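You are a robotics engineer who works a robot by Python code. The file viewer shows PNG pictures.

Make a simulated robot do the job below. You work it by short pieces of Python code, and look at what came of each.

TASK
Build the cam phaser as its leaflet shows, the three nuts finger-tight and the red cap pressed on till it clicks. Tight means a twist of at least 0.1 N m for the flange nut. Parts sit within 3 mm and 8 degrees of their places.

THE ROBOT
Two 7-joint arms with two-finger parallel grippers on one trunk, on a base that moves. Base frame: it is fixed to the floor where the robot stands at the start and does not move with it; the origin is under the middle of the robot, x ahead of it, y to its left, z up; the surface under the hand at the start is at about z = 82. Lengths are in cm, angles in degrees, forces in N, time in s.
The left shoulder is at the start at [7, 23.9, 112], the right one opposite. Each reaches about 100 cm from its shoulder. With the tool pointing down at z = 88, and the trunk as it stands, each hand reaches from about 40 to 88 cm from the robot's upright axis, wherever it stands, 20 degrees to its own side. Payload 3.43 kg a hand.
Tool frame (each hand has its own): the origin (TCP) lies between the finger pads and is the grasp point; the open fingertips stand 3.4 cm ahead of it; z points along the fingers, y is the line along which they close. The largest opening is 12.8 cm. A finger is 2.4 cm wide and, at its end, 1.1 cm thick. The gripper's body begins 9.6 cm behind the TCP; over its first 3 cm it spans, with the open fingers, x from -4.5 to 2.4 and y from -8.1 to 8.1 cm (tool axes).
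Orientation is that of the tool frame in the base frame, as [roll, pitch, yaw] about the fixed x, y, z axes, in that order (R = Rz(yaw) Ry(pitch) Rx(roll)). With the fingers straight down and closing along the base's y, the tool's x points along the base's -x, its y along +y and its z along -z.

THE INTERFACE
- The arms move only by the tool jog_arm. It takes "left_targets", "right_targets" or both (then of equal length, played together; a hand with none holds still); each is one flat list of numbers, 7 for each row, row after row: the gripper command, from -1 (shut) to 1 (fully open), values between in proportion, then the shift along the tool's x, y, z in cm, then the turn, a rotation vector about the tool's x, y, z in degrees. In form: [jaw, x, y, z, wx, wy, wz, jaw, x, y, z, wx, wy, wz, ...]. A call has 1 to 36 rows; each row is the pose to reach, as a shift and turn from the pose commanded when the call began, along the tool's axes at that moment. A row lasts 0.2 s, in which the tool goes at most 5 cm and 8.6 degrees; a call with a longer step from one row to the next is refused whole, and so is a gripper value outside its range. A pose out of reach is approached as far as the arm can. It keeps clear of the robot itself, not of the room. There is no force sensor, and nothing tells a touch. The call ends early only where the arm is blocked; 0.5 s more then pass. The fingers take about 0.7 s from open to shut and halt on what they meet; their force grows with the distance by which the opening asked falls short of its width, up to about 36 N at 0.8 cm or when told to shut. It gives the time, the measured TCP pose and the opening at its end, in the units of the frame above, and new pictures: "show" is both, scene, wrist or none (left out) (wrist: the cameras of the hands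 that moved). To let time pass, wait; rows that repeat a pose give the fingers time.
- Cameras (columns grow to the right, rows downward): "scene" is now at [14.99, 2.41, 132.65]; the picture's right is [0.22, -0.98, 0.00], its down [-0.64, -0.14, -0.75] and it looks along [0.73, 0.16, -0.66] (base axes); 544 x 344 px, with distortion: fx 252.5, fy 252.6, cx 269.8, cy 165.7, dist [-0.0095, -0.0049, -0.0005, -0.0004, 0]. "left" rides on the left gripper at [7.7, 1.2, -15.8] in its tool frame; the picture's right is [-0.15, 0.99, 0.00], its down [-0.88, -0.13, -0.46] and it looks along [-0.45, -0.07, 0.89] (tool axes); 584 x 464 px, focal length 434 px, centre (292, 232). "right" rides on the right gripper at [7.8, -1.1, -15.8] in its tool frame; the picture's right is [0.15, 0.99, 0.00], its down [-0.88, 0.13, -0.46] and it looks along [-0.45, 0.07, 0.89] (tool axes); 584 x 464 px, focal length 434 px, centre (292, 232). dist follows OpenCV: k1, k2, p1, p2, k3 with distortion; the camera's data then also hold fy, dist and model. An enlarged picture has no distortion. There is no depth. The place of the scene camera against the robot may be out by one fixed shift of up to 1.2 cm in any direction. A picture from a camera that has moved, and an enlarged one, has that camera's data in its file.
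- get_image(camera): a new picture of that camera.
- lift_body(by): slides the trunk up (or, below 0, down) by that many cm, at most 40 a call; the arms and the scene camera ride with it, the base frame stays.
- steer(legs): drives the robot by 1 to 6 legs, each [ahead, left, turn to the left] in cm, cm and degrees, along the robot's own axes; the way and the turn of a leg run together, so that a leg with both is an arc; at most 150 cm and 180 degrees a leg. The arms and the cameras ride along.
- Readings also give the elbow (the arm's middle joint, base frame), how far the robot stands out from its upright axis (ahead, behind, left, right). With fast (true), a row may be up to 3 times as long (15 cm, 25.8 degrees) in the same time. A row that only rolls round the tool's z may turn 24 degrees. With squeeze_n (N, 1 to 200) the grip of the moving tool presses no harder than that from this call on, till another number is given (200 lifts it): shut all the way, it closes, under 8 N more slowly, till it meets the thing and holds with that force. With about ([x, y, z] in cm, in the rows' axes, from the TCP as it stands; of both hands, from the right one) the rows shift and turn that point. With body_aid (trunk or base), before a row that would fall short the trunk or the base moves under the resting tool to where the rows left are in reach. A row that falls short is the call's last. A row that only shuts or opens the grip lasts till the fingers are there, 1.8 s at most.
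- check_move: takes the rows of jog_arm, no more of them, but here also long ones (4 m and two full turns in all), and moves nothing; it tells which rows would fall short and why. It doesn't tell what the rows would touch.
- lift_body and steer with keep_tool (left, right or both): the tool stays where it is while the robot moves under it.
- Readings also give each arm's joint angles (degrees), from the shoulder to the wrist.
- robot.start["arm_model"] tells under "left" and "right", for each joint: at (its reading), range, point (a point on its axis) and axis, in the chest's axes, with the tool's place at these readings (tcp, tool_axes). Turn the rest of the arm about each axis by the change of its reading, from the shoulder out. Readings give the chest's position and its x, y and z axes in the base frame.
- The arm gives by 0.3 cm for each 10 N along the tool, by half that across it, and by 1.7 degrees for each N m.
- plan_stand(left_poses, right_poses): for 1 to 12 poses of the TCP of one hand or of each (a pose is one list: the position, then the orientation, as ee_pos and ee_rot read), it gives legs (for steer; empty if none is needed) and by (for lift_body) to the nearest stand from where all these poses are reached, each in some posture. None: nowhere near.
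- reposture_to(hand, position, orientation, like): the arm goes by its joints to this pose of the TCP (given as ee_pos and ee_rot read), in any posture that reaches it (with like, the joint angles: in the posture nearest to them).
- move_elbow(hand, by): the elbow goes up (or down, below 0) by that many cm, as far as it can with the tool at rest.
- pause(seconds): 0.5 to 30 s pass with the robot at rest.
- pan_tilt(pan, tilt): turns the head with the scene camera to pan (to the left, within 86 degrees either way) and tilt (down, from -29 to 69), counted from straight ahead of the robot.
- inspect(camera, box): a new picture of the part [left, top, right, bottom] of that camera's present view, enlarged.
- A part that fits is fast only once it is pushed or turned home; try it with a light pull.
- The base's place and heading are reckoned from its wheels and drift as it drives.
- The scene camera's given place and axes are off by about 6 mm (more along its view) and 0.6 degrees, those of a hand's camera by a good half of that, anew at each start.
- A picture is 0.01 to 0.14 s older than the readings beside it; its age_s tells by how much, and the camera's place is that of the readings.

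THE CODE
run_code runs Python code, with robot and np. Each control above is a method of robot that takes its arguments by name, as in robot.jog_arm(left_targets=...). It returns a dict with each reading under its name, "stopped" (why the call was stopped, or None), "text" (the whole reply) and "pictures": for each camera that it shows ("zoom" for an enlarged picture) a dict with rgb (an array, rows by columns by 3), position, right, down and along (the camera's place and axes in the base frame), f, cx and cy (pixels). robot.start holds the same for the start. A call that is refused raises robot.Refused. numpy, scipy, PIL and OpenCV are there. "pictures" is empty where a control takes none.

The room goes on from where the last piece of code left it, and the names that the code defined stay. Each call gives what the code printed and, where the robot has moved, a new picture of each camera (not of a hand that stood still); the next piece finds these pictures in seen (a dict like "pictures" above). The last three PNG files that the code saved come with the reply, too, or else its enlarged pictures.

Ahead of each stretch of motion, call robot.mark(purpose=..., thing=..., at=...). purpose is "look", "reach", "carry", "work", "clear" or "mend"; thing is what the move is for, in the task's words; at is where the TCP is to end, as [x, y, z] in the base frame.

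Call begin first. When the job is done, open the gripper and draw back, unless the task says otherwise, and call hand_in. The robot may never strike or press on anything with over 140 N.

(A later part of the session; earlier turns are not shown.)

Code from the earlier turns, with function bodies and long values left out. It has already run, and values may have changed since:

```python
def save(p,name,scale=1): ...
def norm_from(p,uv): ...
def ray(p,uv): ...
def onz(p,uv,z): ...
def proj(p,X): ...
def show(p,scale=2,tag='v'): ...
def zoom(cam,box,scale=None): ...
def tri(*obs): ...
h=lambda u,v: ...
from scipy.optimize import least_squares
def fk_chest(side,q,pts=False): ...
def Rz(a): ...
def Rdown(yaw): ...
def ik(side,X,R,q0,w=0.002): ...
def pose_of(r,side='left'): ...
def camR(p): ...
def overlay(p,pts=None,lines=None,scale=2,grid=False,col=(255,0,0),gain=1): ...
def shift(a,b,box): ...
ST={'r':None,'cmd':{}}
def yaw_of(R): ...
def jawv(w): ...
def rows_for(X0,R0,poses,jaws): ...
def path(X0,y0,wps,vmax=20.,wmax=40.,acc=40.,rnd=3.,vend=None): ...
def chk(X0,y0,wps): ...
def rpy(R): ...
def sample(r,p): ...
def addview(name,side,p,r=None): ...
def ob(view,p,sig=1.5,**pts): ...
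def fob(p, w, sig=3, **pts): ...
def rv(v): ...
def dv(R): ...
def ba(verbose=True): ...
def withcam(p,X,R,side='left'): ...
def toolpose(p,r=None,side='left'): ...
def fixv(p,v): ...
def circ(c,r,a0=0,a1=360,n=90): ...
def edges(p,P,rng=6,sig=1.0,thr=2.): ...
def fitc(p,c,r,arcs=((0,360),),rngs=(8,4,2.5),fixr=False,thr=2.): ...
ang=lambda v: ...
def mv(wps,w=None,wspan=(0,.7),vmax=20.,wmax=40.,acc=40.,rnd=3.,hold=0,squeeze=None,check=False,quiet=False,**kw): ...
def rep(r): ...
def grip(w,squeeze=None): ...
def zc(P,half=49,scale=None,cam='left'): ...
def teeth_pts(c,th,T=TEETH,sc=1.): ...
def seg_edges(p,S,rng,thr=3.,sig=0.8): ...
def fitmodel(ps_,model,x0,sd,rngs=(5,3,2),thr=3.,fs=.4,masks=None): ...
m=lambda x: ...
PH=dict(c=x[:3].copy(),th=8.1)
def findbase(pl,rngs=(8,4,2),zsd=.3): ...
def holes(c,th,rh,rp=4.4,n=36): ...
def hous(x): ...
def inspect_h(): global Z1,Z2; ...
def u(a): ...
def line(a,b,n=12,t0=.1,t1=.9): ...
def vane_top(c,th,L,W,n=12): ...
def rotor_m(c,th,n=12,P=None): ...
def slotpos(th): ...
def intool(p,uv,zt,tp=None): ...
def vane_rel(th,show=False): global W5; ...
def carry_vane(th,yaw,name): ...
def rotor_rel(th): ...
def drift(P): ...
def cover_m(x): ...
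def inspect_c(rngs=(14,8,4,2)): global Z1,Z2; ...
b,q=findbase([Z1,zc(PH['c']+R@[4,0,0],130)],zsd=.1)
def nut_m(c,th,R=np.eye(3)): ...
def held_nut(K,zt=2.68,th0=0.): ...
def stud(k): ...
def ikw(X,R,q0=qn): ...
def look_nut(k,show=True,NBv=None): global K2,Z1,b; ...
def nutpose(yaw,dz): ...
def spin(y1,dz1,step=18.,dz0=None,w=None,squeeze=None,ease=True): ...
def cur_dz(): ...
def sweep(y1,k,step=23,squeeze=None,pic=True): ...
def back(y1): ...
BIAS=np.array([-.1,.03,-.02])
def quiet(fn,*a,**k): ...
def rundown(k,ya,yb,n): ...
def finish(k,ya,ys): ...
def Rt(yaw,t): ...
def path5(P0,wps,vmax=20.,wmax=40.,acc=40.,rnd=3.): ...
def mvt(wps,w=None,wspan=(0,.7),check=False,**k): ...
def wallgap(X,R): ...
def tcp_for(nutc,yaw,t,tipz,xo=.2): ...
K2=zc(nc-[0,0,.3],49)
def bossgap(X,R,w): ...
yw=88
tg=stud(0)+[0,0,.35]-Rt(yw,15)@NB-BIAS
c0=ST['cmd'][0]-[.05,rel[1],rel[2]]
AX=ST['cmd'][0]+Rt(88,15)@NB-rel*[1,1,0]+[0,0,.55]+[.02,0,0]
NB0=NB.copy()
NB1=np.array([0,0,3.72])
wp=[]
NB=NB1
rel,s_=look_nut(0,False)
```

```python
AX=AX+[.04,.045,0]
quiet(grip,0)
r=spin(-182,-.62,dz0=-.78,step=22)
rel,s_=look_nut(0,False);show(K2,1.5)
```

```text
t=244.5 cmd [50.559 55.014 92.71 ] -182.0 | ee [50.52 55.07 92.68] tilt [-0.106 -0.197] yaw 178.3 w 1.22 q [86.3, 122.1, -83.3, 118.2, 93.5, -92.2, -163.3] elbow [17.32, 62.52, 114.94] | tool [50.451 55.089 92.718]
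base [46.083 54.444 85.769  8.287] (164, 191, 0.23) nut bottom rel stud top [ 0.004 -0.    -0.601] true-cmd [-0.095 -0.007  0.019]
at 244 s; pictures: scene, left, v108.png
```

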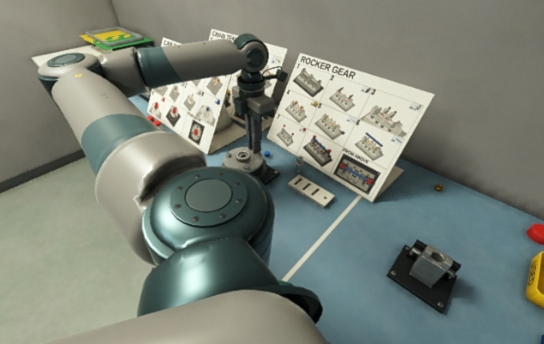

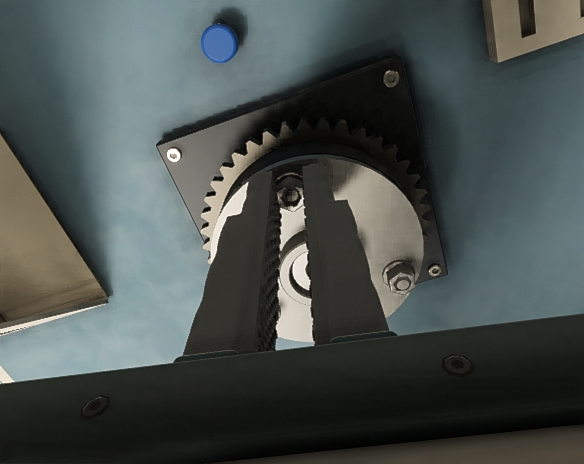

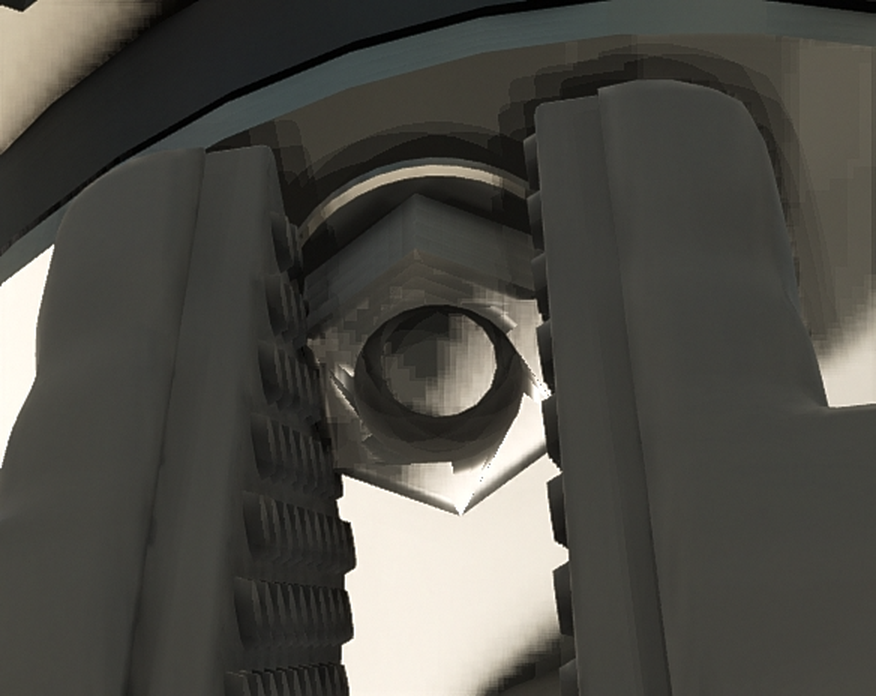

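```python
if rundown(0,118,-182,3): finish(0,118,(-122,-150,-182))
X,R=ST['tp'];print('yaw lag',yaw_of(R)-(b[3]-8.38)-ST['cmd'][1])
```

```text
t=253.5 cmd [50.559 55.014 92.606] -182.0 | ee [50.37 55.06 92.59] tilt [ 0.1   -0.003] yaw 178.0 w 1.22 q [88.5, 122.1, -85.5, 118.4, 92.4, -92.4, -163.4] elbow [17.2, 62.69, 114.73] | tool [50.375 55.052 92.55 ]
base [46.029 54.4   85.738  8.308] (160, 178, 0.04) nut bottom rel stud top [-0.011  0.003 -0.739] true-cmd [-0.117  0.001 -0.015]
t=262.0 cmd [50.559 55.014 92.502] -182.0 | ee [50.46 55.02 92.41] tilt [-0.196  0.107] yaw 177.9 w 1.2 q [87.0, 122.1, -84.4, 118.5, 92.8, -92.0, -163.3] elbow [17.28, 62.7, 114.97] | tool [50.361 54.976 92.422]
base [46.048 54.33  85.734  8.287] (166, 193, 0.24) nut bottom rel stud top [-0.059  0.01  -0.862] true-cmd [-0.149 -0.005 -0.034]
t=270.7 cmd [50.559 55.014 92.398] -182.0 | ee [50.33 55.04 92.53] tilt [-0.1    0.004] yaw 177.9 w 1.23 q [85.5, 122.2, -83.2, 118.3, 93.6, -91.5, -163.6] elbow [17.46, 62.79, 114.91] | tool [50.409 55.067 92.48 ]
base [46.086 54.423 85.842  8.349] (163, 184, 0.03) nut bottom rel stud top [-0.044 -0.001 -0.912] true-cmd [-0.141 -0.008  0.02 ]
t=279.1 cmd [50.559 55.014 92.315] -122.0 | ee [50.42 55.06 92.24] tilt [0.124 0.393] yaw -121.6 w 1.37 q [83.1, 122.5, -82.2, 118.6, 93.9, -89.8, -103.0] elbow [17.07, 62.66, 115.7] | tool [50.459 55.096 92.229]
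base [46.098 54.431 85.688  8.3  ] (149, 162, 0.01) nut bottom rel stud top [ 0.021  0.04  -1.01 ] true-cmd [-0.102  0.014  0.006]
yaw lag 0.4407880296817126
at 279 s; pictures: scene, left, v109.png, v110.png
```

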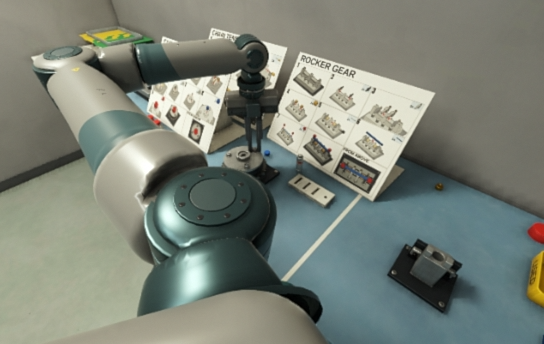

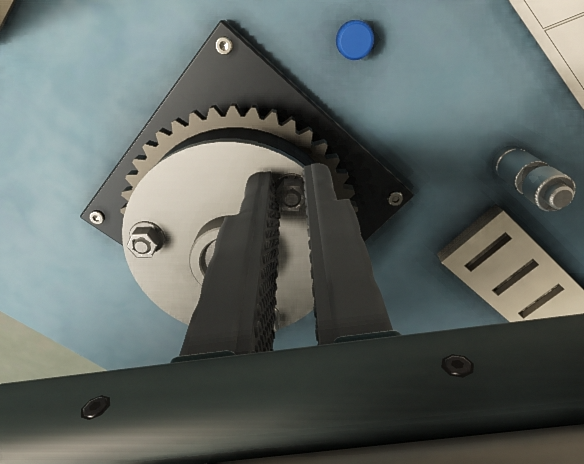

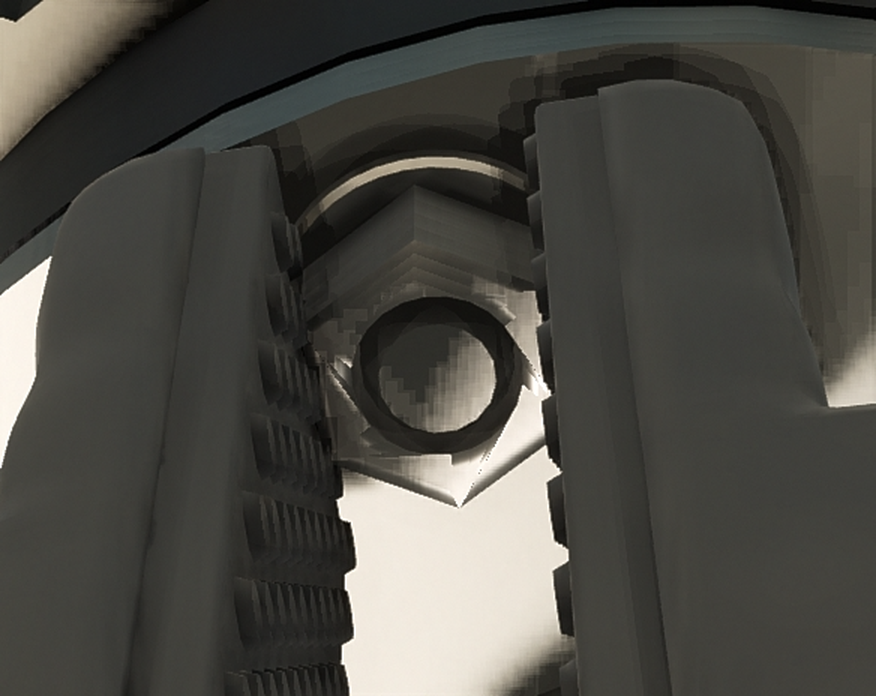

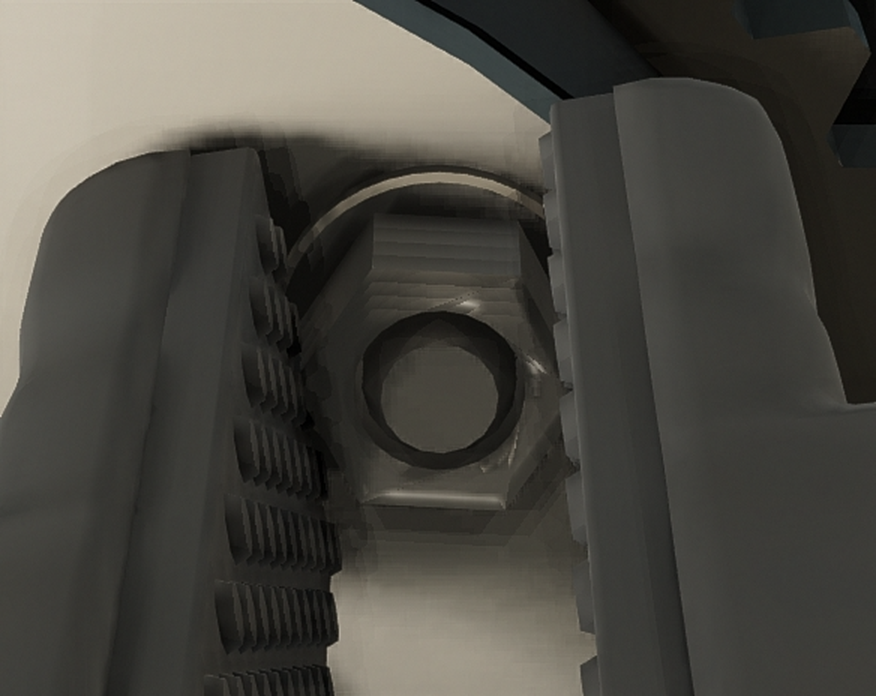

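```python
robot.mark(purpose='clear',thing='third flange nut',at=[50.5,55,96])
r=grip(1.9,200)
look_nut(0,False);X,R=ST['tp'];print('yaw lag',yaw_of(R)-(b[3]-8.38)-ST['cmd'][1])
PL1=zc([56.6,57.6,83.5],49,1.5)
Zp=zoom('scene',[222,125,312,182],2)
```

```text
t=279.8 cmd [50.559 55.014 92.315] -122.0 | ee [50.42 54.98 92.31] tilt [0.105 0.17 ] yaw -121.7 w 1.87 q [83.0, 122.5, -82.2, 118.7, 93.9, -89.8, -103.1] elbow [17.54, 62.52, 115.76] | tool [50.374 54.95  92.339]
base [46.074 54.273 85.835  8.305] (152, 169, 0.02) nut bottom rel stud top [-0.046  0.046 -1.046] true-cmd [-0.163  0.026 -0.031]
yaw lag 0.31914189674949967
v111.png
v112.png
at 280 s; pictures: scene, left, v111.png, v112.png
```

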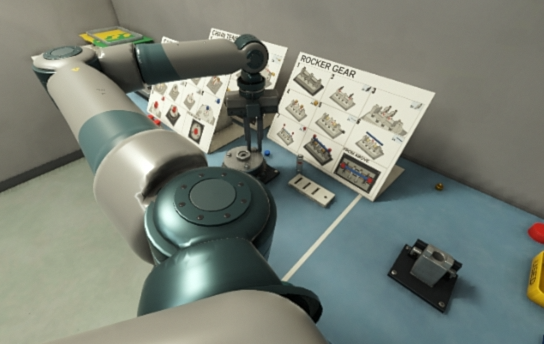

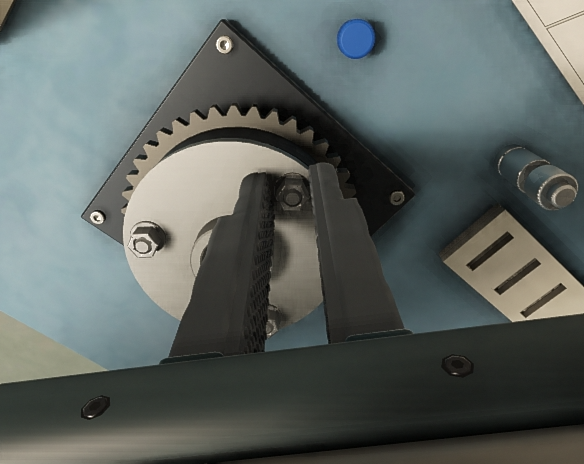

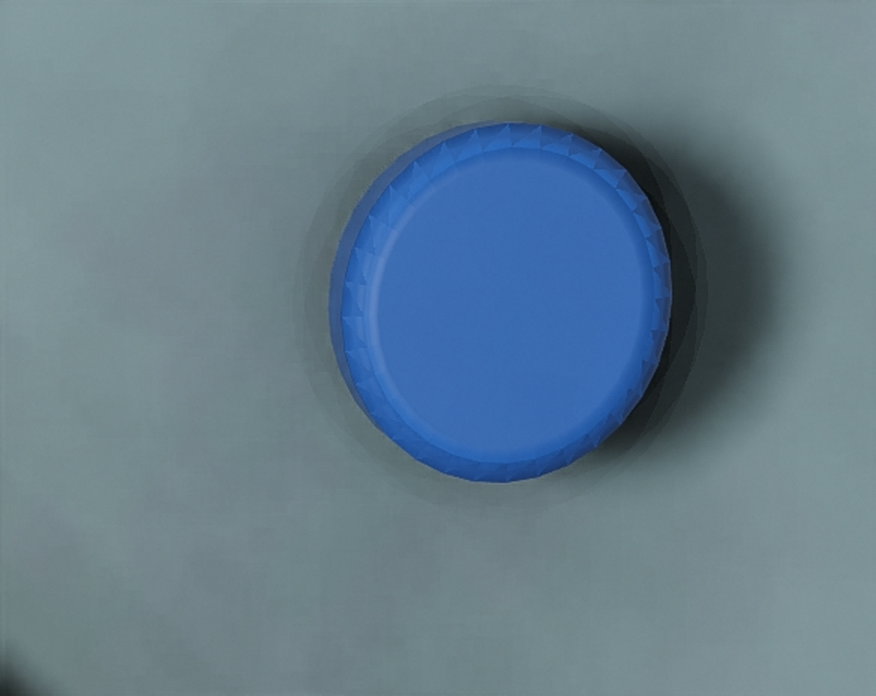

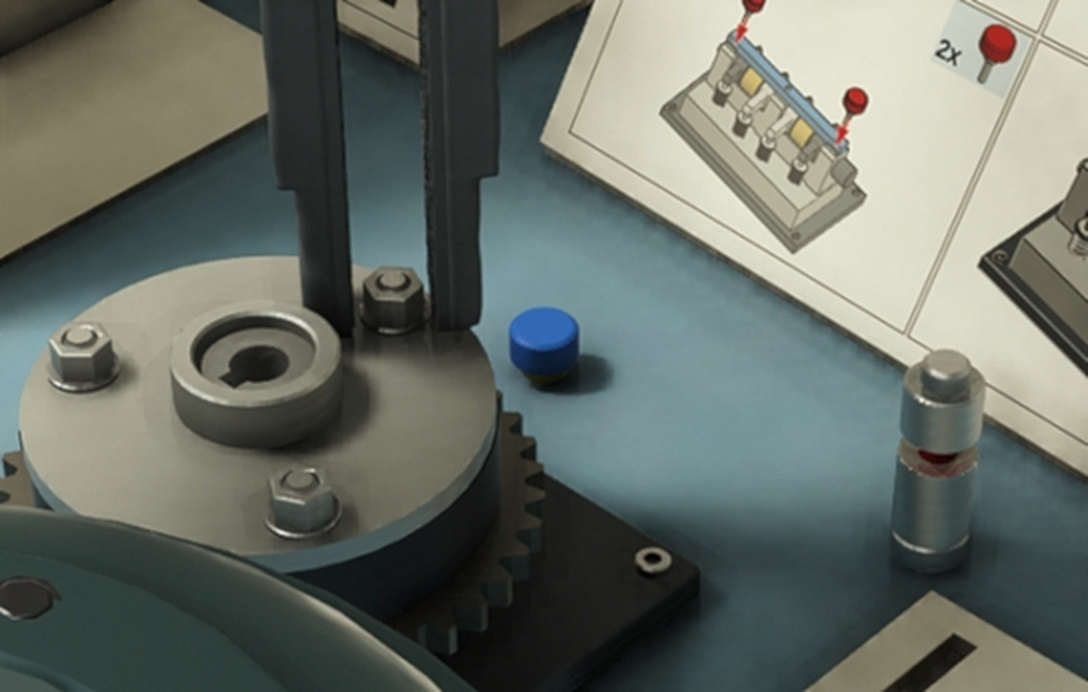

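```python
k=1.5
for z in(83.4,83.6,83.8):
    f=fitc(PL1,onz(PL1,(506/k,303/k),z),1.0,arcs=((290,440),),rngs=(12,5,2));print(z,f)
pl=fitc(PL1,onz(PL1,(506/k,303/k),83.5),1.0,arcs=((290,440),),rngs=(12,5,2))[0]-b[:3]+PH['c'];print(pl)
X=ST['cmd'][0];yw=-95;tg=np.r_[pl[:2],83.65+.7+3.4]-BIAS
wp=[([X[0],X[1],95],-122,8),([tg[0],tg[1],95],yw-5),(tg+[0,0,1],yw,10),(tg,yw,2.5)]
robot.mark(purpose='reach',thing='blue plug',at=[float(tg[0]),float(tg[1]),86.4])
r=mv(wp,rnd=2.5,w=3.2,wspan=(.3,.7),vmax=16)
PL2=zc(pl,49,2)
```

```text
83.4 (array([57.035, 57.504, 83.4  ]), np.float64(0.9567960513141638), 0.0018348522336018025, 49)
83.6 (array([57.021, 57.53 , 83.6  ]), np.float64(0.9489594314253312), 0.0002734031982913332, 49)
83.8 (array([57.006, 57.556, 83.8  ]), np.float64(0.9410109322503128), 0.0017915681242602344, 49)
[57.051 57.607 83.445]
t=282.1 cmd [57.151 57.577 87.77 ] -95.0 | ee [57.03 57.58 87.89] tilt [ 0.091 -0.108] yaw -94.9 w 3.18 q [79.8, 114.0, -86.7, 106.1, 92.3, -83.0, -80.7] elbow [23.87, 63.07, 115.63] | tool [57.034 57.697 87.899]
v113.png
at 282 s; pictures: scene, left, v113.png
```

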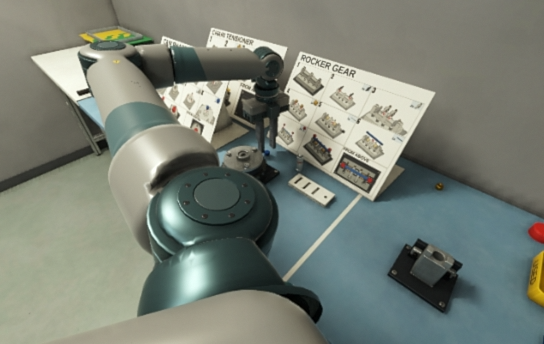

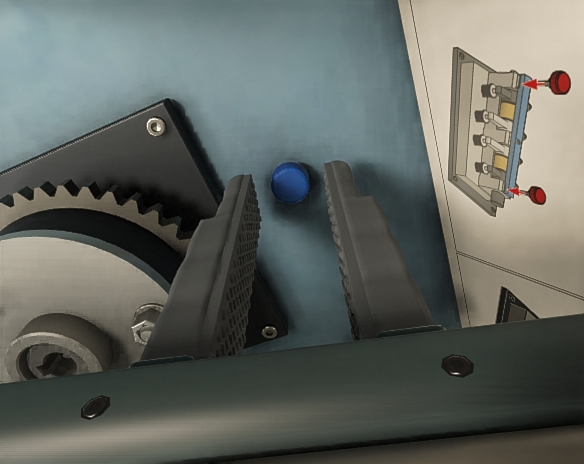

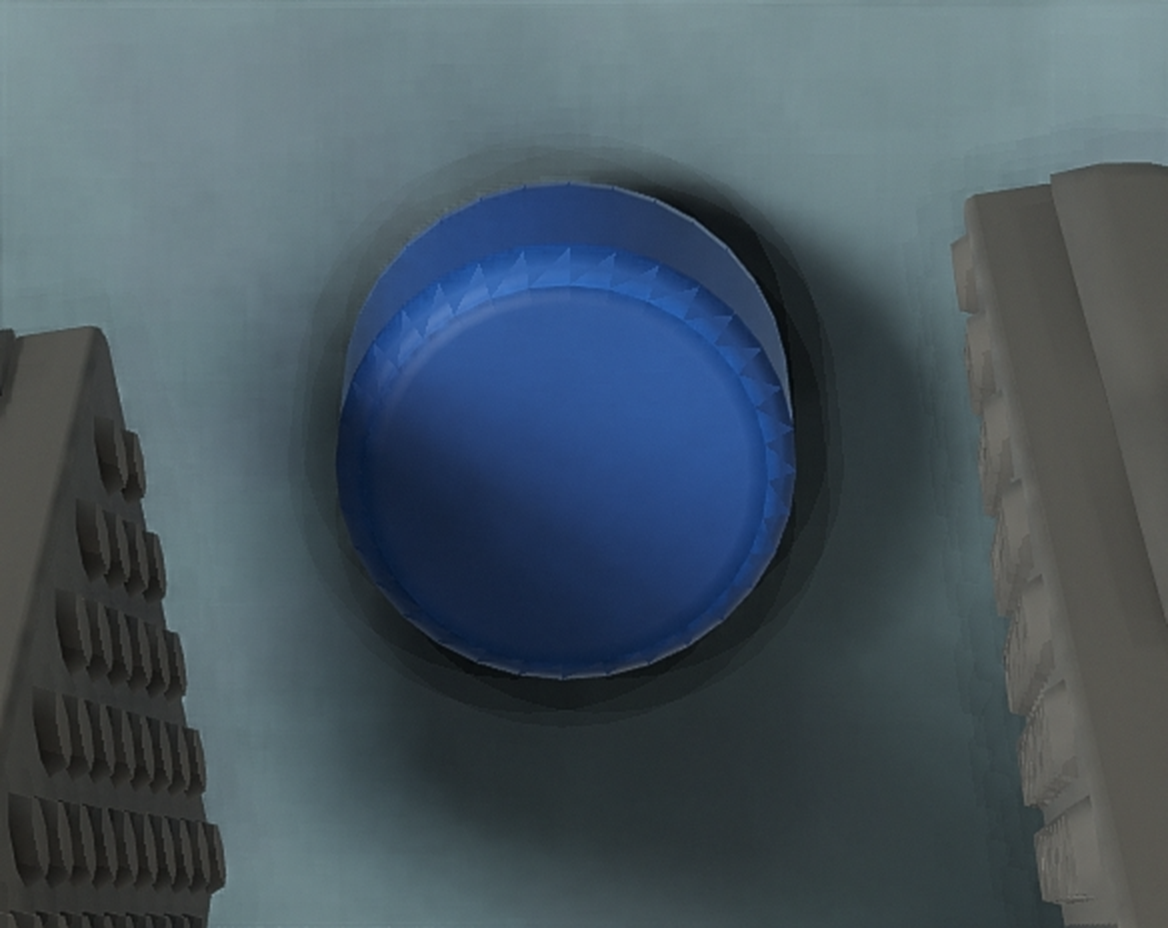

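```python
X,R=ST['tp'];Zb=zc(PH['c']+[3,1,0],150);b2,q=findbase([Zb],zsd=.1);print(b2,q)
for dz in(-2.5,-2.35,-2.2,-2.05):
    f1=fitc(PL1,onz(PL1,(506/k,303/k),b[2]+dz),.95,arcs=((290,440),),rngs=(6,3,2))
    f2=fitc(PL2,onz(PL2,h(566,463),b2[2]+dz),.95,arcs=((175,355),),rngs=(6,3,2))
    print(dz,f1[0]-b[:3],round(f1[1],3),f2[0]-b2[:3],round(f2[1],3))
for dz in(-3.0,-3.15,-3.3): print(dz,(lambda f:(f[0]-b2[:3],f[1]))(fitc(PL2,onz(PL2,h(568,392),b2[2]+dz),.95,arcs=((20,150),),rngs=(6,3,2),fixr=True)))
```

```text
[45.997 54.358 85.748  8.275] (89, 94, 0.03)
-2.5 [10.966  3.222 -2.5  ] 0.959 [10.958  3.173 -2.5  ] 0.956
-2.35 [10.955  3.242 -2.35 ] 0.953 [10.972  3.229 -2.35 ] 0.949
-2.2 [10.944  3.261 -2.2  ] 0.948 [10.985  3.286 -2.2  ] 0.942
-2.05 [10.934  3.281 -2.05 ] 0.941 [10.999  3.342 -2.05 ] 0.935
-3.0 (array([10.991,  3.291, -3.   ]), np.float64(0.9500059461926982))
-3.15 (array([10.981,  3.244, -3.15 ]), np.float64(0.9500082584620035))
-3.3 (array([10.976,  3.195, -3.3  ]), np.float64(0.9500072555718874))
at 282 s; pictures: 410_zoom.png
```

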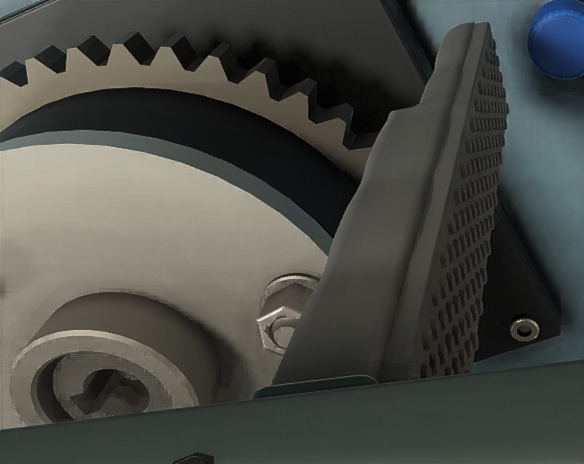

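```python
pc=b2[:3]+[10.97,3.236,-2.33];tip=X+R@[0,0,3.4];d=np.r_[pc[:2],b2[2]-2.80]-tip;print(d)
r=mv([(ST['cmd'][0]+d,yw)],vmax=4,w=2.7)
r=grip(0,25)
X,R=ST['tp'];Zb=zc(PH['c']+[3,1,0],150);b2,q=findbase([Zb],zsd=.1);PL3=zc(pc,49,2)
f=fitc(PL3,b2[:3]+[10.97,3.236,-2.33],.95,arcs=((225,305),(45,125)),rngs=(12,5,2),fixr=True);PLT=R.T@(f[0]-X);print(f,PLT)
```

```text
[-0.074 -0.097 -1.551]
t=283.2 cmd [57.077 57.48  86.219] -95.0 | ee [56.91 57.54 86.21] tilt [-0.009 -0.1  ] yaw -94.9 w 2.68 q [79.2, 113.8, -89.0, 106.2, 91.7, -80.2, -80.4] elbow [23.66, 62.84, 115.6] | tool [56.944 57.621 86.174]
t=284.4 cmd [57.077 57.48  86.219] -95.0 | ee [57.02 57.55 86.19] tilt [-0.199  0.017] yaw -95.0 w 1.79 q [79.1, 113.7, -89.0, 106.2, 91.7, -80.3, -80.4] elbow [23.71, 62.75, 115.52] | tool [56.949 57.57  86.215]
v114.png
(array([56.945, 57.62 , 83.476]), np.float64(0.950011138754169), 0.002154080756026744, 36) [ 0.053 -0.003  2.738]
at 284 s; pictures: scene, left, v114.png
```

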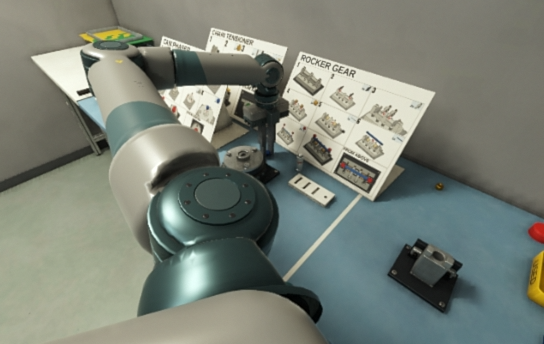

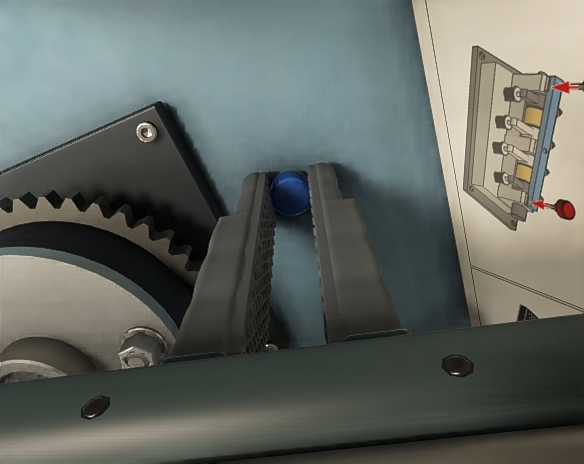

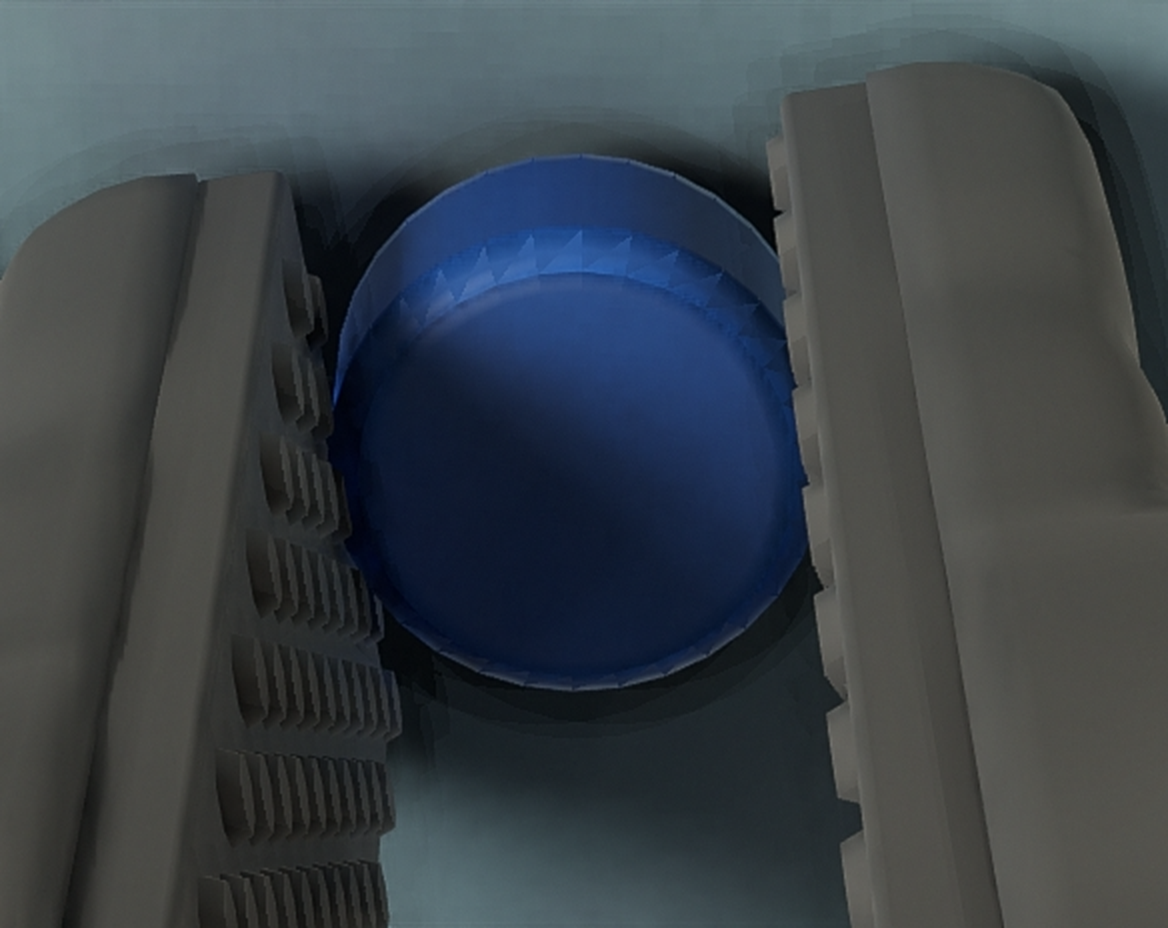

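```python
PB=PLT+[0,0,1.44];yw=-62;hub=PH['c']+[.04,.02,3.86]
tg=hub+[0,0,.55]-Rdown(yw)@PB-BIAS;X=ST['cmd'][0]
wp=[([X[0],X[1],96.3],-92,12),([tg[0],tg[1],96.3],yw),(tg+[0,0,.8],yw,6),(tg,yw,1.5)]
robot.mark(purpose='carry',thing='blue plug',at=list(map(float,tg-[0,0,1.])))
r=mv(wp,rnd=1.8,vmax=16)
X,R=ST['tp'];PL3=zc(X+R@[0,0,4],70,2);Zb=zc(PH['c']+[0,0,1]+R[:,0],185);b,q=findbase([Zb],zsd=.1);print(b,q)
print('rel',X+R@PB-b[:3]-[.04,.02,3.86],'true-cmd',X-b[:3]+PH['c']-ST['cmd'][0])
Zp=zoom('scene',[205,125,295,182],2)
```

```text
t=287.3 cmd [46.264 54.308 94.388] -62.0 | ee [46.23 54.37 94.44] tilt [-0.312 -0.054] yaw -61.8 w 1.79 q [83.2, 127.9, -79.4, 123.8, 96.4, -92.2, -43.2] elbow [13.34, 61.96, 116.37] | tool [46.208 54.365 94.419]
v115.png
[46.108 54.4   85.762  8.335] (181, 198, 0.02)
rel [ 0.033 -0.01   0.619] true-cmd [-0.067  0.02   0.049]
v116.png
at 287 s; pictures: scene, left, v115.png, v116.png
```

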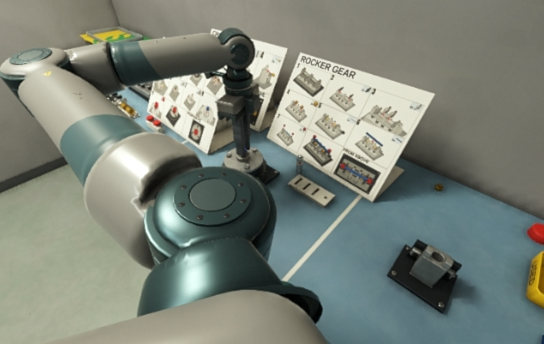

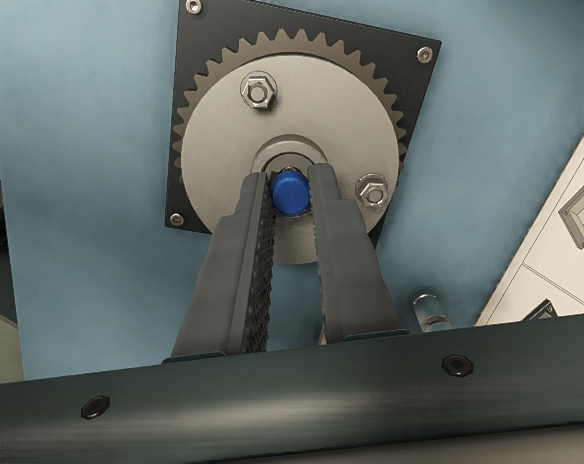

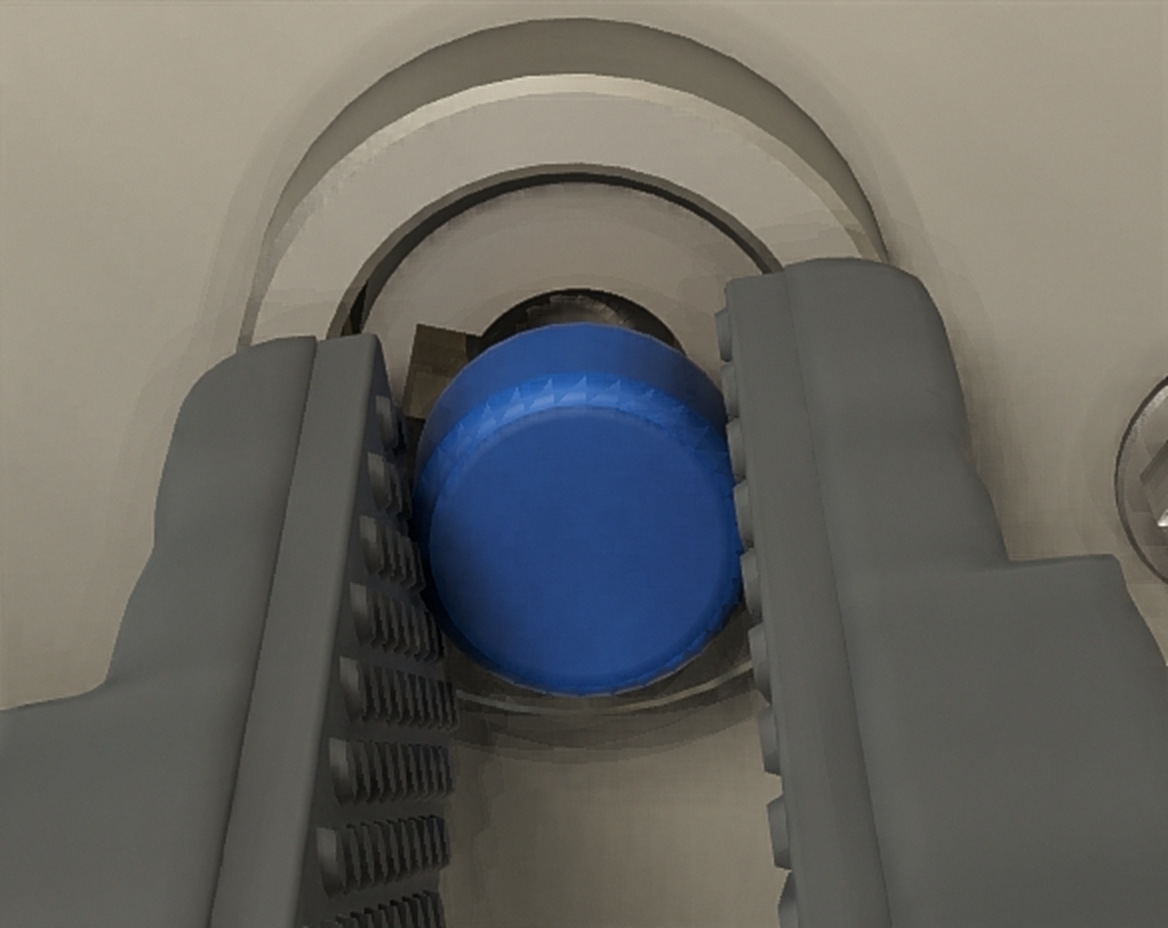

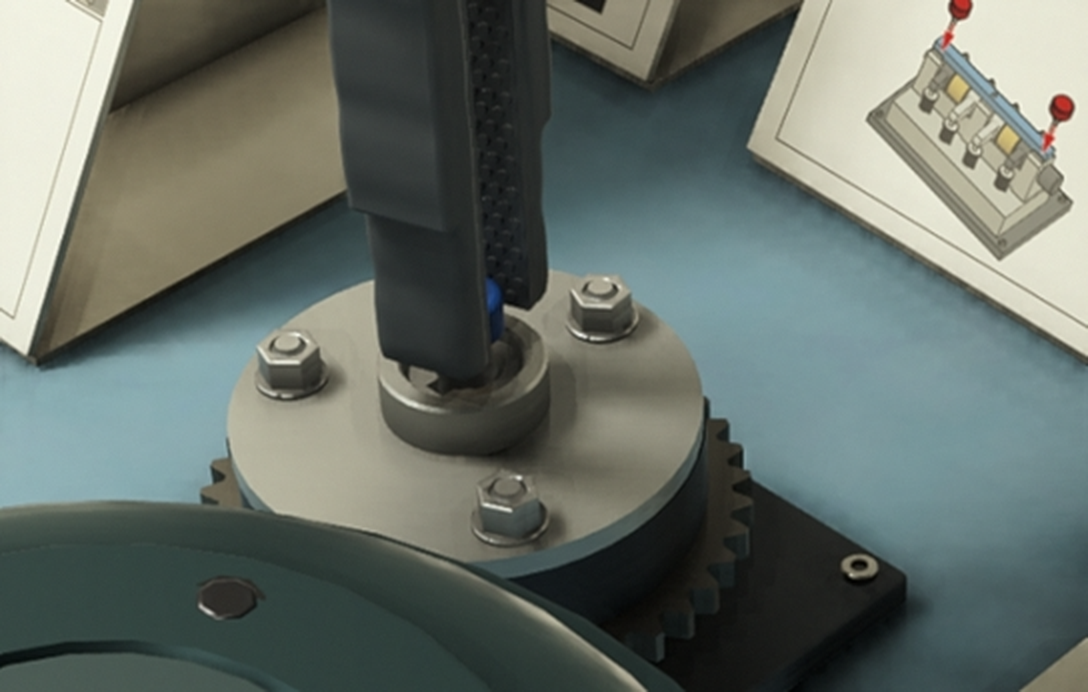

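```python
f=fitc(PL3,b[:3]+[.04,.02,3.86],.703,arcs=((65,165),),fixr=True,rngs=(6,3,2));print('bore',f[0]-b[:3],f[2:])
f2=fitc(PL3,X+R@PLT,.95,arcs=((255,340),(75,160)),fixr=True,rngs=(6,3,2));print('plug',R.T@(f2[0]-X))
rel=X+R@PB-f[0];print(rel)
c0=ST['cmd'][0]-[.6*rel[0],.6*rel[1],0];zt=ST['cmd'][0][2]-((X+R@[0,0,3.4])[2]-b[2]-4.18)+.03;print(zt)
r=mv([([c0[0],c0[1],93.75],yw,1.),([c0[0],c0[1],zt],yw,1.1)],vmax=1.2,rnd=.05)
X,R=ST['tp'];PL3=zc(X+R@[0,0,4],70,2);Zb=zc(PH['c']+[0,0,1]+R[:,0],185);b,q=findbase([Zb],zsd=.1)
print('rel',X+R@PB-b[:3]-[.04,.02,3.86],'true-cmd',X-b[:3]+PH['c']-ST['cmd'][0])
f2=fitc(PL3,X+R@PLT,.95,arcs=((255,340),(75,160)),fixr=True,rngs=(6,3,2));print('plug',R.T@(f2[0]-X))
```

```text
bore [0.04  0.033 3.86 ] (0.00012279433585660193, 32)
plug [0.057 0.008 2.738]
[ 0.033 -0.023  0.619]
93.34104300188181
t=288.8 cmd [46.244 54.322 93.341] -62.0 | ee [46.14 54.39 93.43] tilt [-0.224 -0.006] yaw -61.8 w 1.79 q [83.2, 128.1, -81.1, 124.1, 95.4, -90.7, -43.2] elbow [13.18, 61.81, 116.31] | tool [46.202 54.392 93.416]
v117.png
rel [-0.005  0.01  -0.374] true-cmd [-0.08   0.028  0.104]
plug [0.052 0.002 2.738]
at 289 s; pictures: scene, left, v117.png
```

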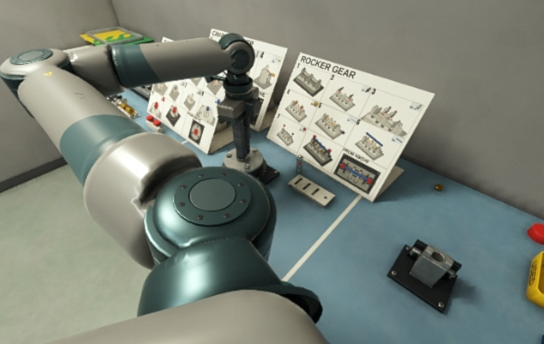

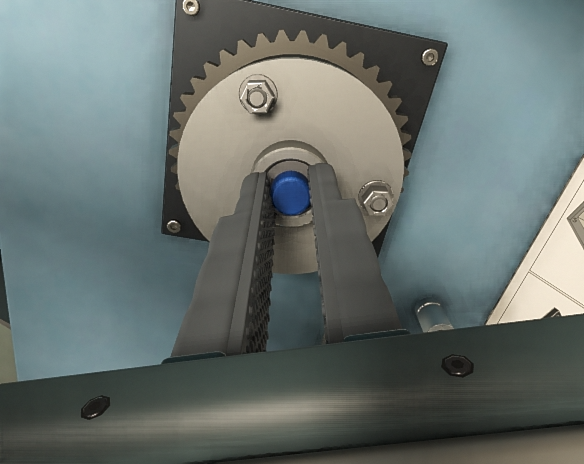

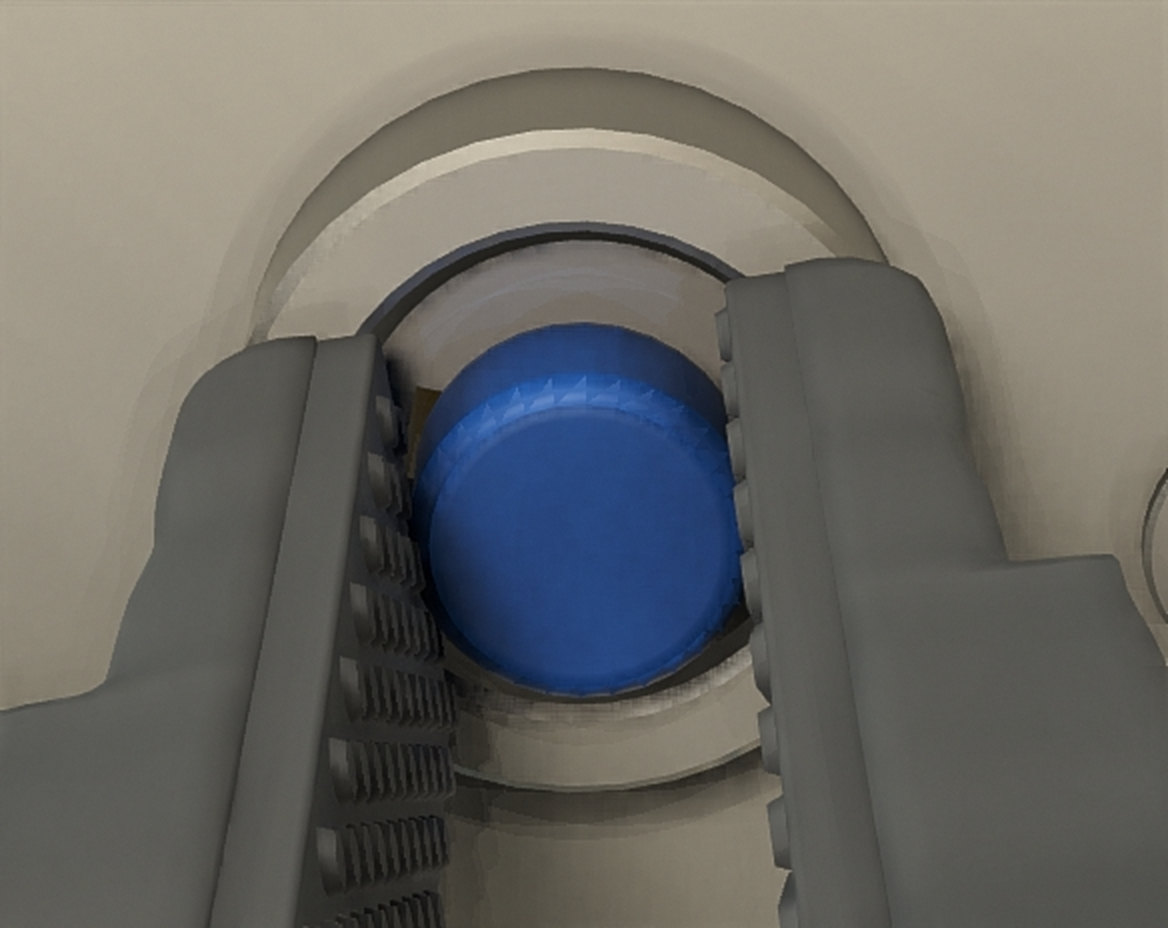

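```python
import inspect as _i
robot.mark(purpose='clear',thing='blue plug',at=[46.24,54.32,93.34])
r=grip(2.9,200)
z=zc(PH['c']+[0,0,4.5],49)
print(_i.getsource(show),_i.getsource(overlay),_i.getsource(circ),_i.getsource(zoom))
```

```text
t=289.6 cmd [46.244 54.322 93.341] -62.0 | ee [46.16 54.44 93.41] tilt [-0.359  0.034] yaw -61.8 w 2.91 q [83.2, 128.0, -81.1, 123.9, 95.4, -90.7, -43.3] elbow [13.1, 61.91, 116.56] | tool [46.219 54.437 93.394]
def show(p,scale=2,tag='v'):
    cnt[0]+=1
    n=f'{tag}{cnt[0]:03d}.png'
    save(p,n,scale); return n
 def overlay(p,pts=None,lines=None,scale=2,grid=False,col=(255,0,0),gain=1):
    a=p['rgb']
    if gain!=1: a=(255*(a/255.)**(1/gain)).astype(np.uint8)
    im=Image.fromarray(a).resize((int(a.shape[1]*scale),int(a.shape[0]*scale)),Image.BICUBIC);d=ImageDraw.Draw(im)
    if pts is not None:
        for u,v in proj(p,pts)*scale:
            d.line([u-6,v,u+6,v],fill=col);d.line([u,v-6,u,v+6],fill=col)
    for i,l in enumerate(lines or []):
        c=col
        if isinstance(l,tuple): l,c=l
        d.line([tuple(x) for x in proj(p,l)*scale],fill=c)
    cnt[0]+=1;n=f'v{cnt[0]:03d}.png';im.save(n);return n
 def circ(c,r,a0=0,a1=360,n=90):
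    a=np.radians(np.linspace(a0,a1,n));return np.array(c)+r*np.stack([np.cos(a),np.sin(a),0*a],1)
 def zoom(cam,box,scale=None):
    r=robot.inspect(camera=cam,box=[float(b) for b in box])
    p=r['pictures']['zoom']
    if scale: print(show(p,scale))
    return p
at 290 s; pictures: scene, left, 426_zoom.png
```

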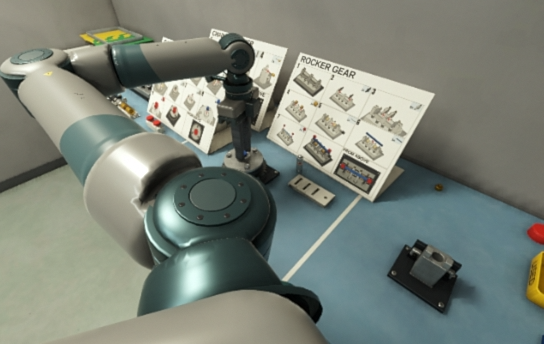

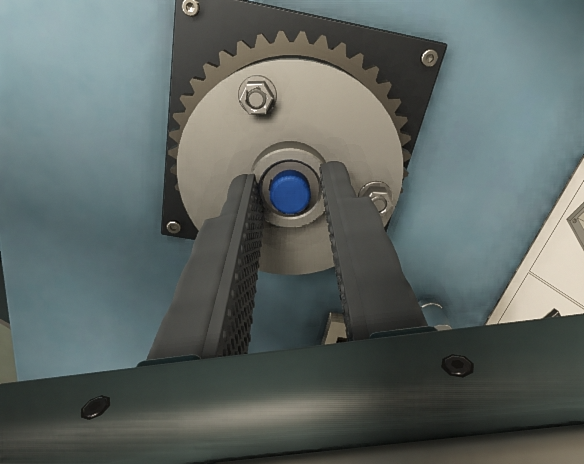

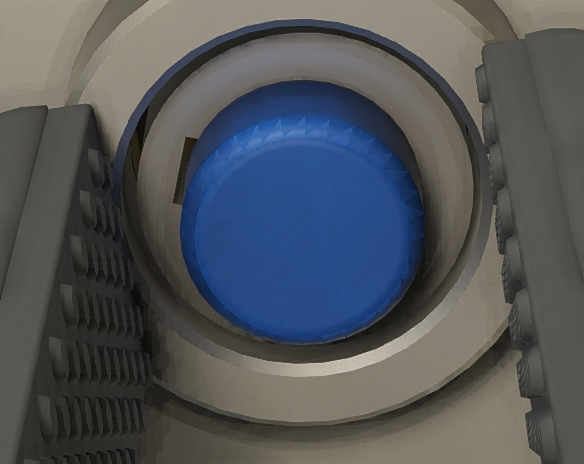

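```python
c=PH['c']
z=zc(c+[0,0,4.3],60)
print(overlay(z,lines=[(circ(c+[0,0,4.70],.95),(255,0,0)),(circ(c+[0,0,3.84],.95),(255,255,0)),(circ(c+[0,0,4.18],2.0),(0,255,0)),(circ(c+[0,0,4.84],.82),(255,0,255))],scale=2,gain=1.3))
print(z['position'])
print(fitc(z,c+[0,0,4.70],.95))
print(fitc(z,c+[0,0,4.18],2.0,arcs=((70,160),(270,340))))
```

```text
v118.png
[ 43.72   61.607 108.957]
(array([46.076, 54.383, 90.48 ]), np.float64(0.957299298662247), 0.00472362874857285, 57)
(array([46.102, 54.389, 89.96 ]), np.float64(2.010684481449352), 0.007432518555503087, 23)
at 290 s; pictures: v118.png
```

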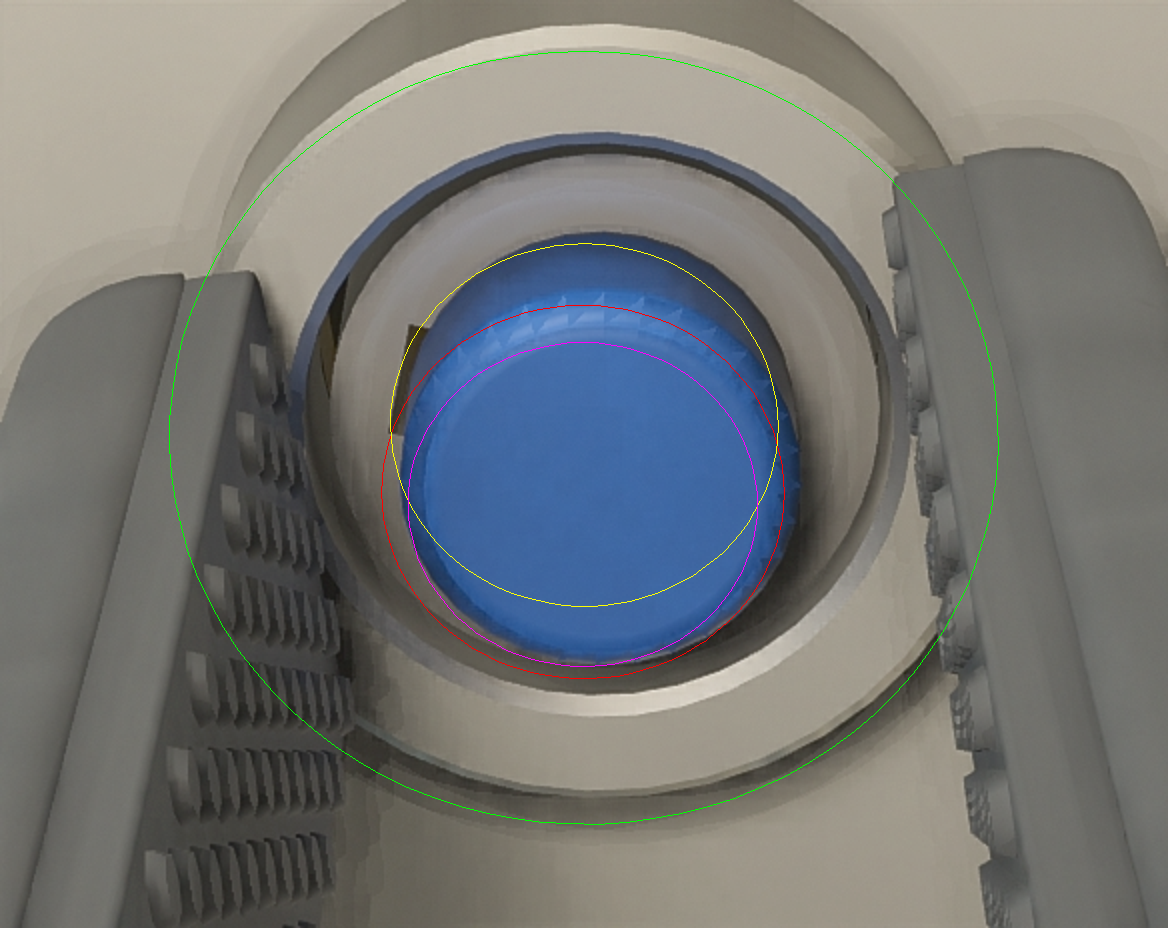

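```python
zz=zc(c,150)
fb=findbase([zz],zsd=.1);print(fb)
# pixel-picked rims (2x display)
def cfit(px,zz_):
    W=onz(z,np.array(px)/2,zz_)[:,:2]
    s=least_squares(lambda x:np.linalg.norm(W-x[:2],axis=1)-x[2],np.r_[W.mean(0),1]);return s.x,np.abs(s.fun).max()
print('boss inner chamfer',cfit([(603,132),(291,400),(910,420),(600,716),(385,212),(822,212)],c[2]+4.18))
print('plug chamfer',cfit([(603,289),(403,465),(799,490),(600,663),(470,340),(740,342)],c[2]+4.70))
print('plug foot',cfit([(603,232),(480,274),(722,272),(780,355),(430,335)],c[2]+3.84))
print('hub rim',cfit([(603,155),(333,400),(879,410),(420,225),(790,225)],c[2]+3.84))
```

```text
(array([46.131, 54.402, 85.733,  8.364]), (138, 155, 0.07))
boss inner chamfer (array([46.138, 54.499,  1.503]), np.float64(0.017310738516293167))
plug chamfer (array([46.154, 54.467,  0.94 ]), np.float64(0.010455392563646582))
plug foot (array([46.145, 54.48 ,  0.918]), np.float64(0.0037580306552473797))
hub rim (array([46.178, 54.446,  1.336]), np.float64(0.006067832098517023))
at 290 s; pictures: 429_zoom.png
```

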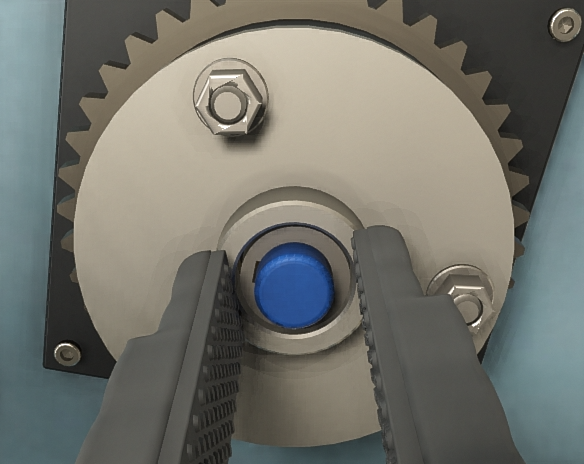

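```python
capxy=drift([88.84,-8.03,84.3]);print(capxy)
X0=ST['cmd'][0]
H=np.array([capxy[0]-.3,capxy[1]+.3,91.5])
print(wallgap(H,Rdown(8)),wallgap(np.r_[capxy[:2],86.6],Rdown(8)))
wps=[((X0[0],X0[1],97.8),-62,10),((58,30,98.8),-35),((80,7,97.5),-2),(H,8)]
print(mv(wps,w=7.,wspan=(.2,.8),check=True))
```

```text
[88.892 -7.596 84.3  ]
(np.float64(3.336551224574279), np.float64(2.89298977116205)) (np.float64(3.083594433254106), np.float64(2.6400329798418767))
(23, 'every row is in reach')
at 290 s; pictures: scene
```

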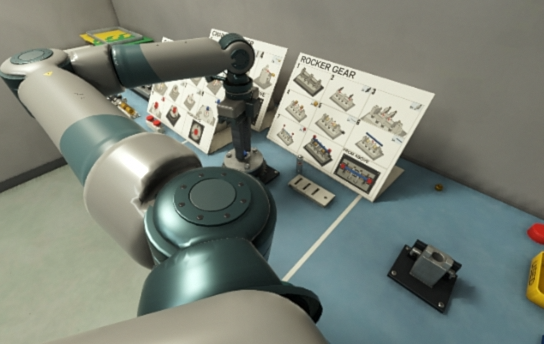

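```python
robot.mark(purpose='reach',thing='red cap',at=[float(a) for a in H])
r=mv(wps,w=7.,wspan=(.2,.8))
z=zc(capxy,80,2)
```

```text
t=294.9 cmd [88.592 -7.296 91.5  ] 8.0 | ee [88.48 -7.29 91.7 ] tilt [0.143 0.424] yaw 7.9 w 6.97 q [87.1, 22.2, -77.6, 51.5, 80.4, -97.1, 58.6] elbow [64.59, 16.69, 111.56] | tool [88.515 -7.178 91.629]
v119.png
at 295 s; pictures: scene, left, v119.png
```

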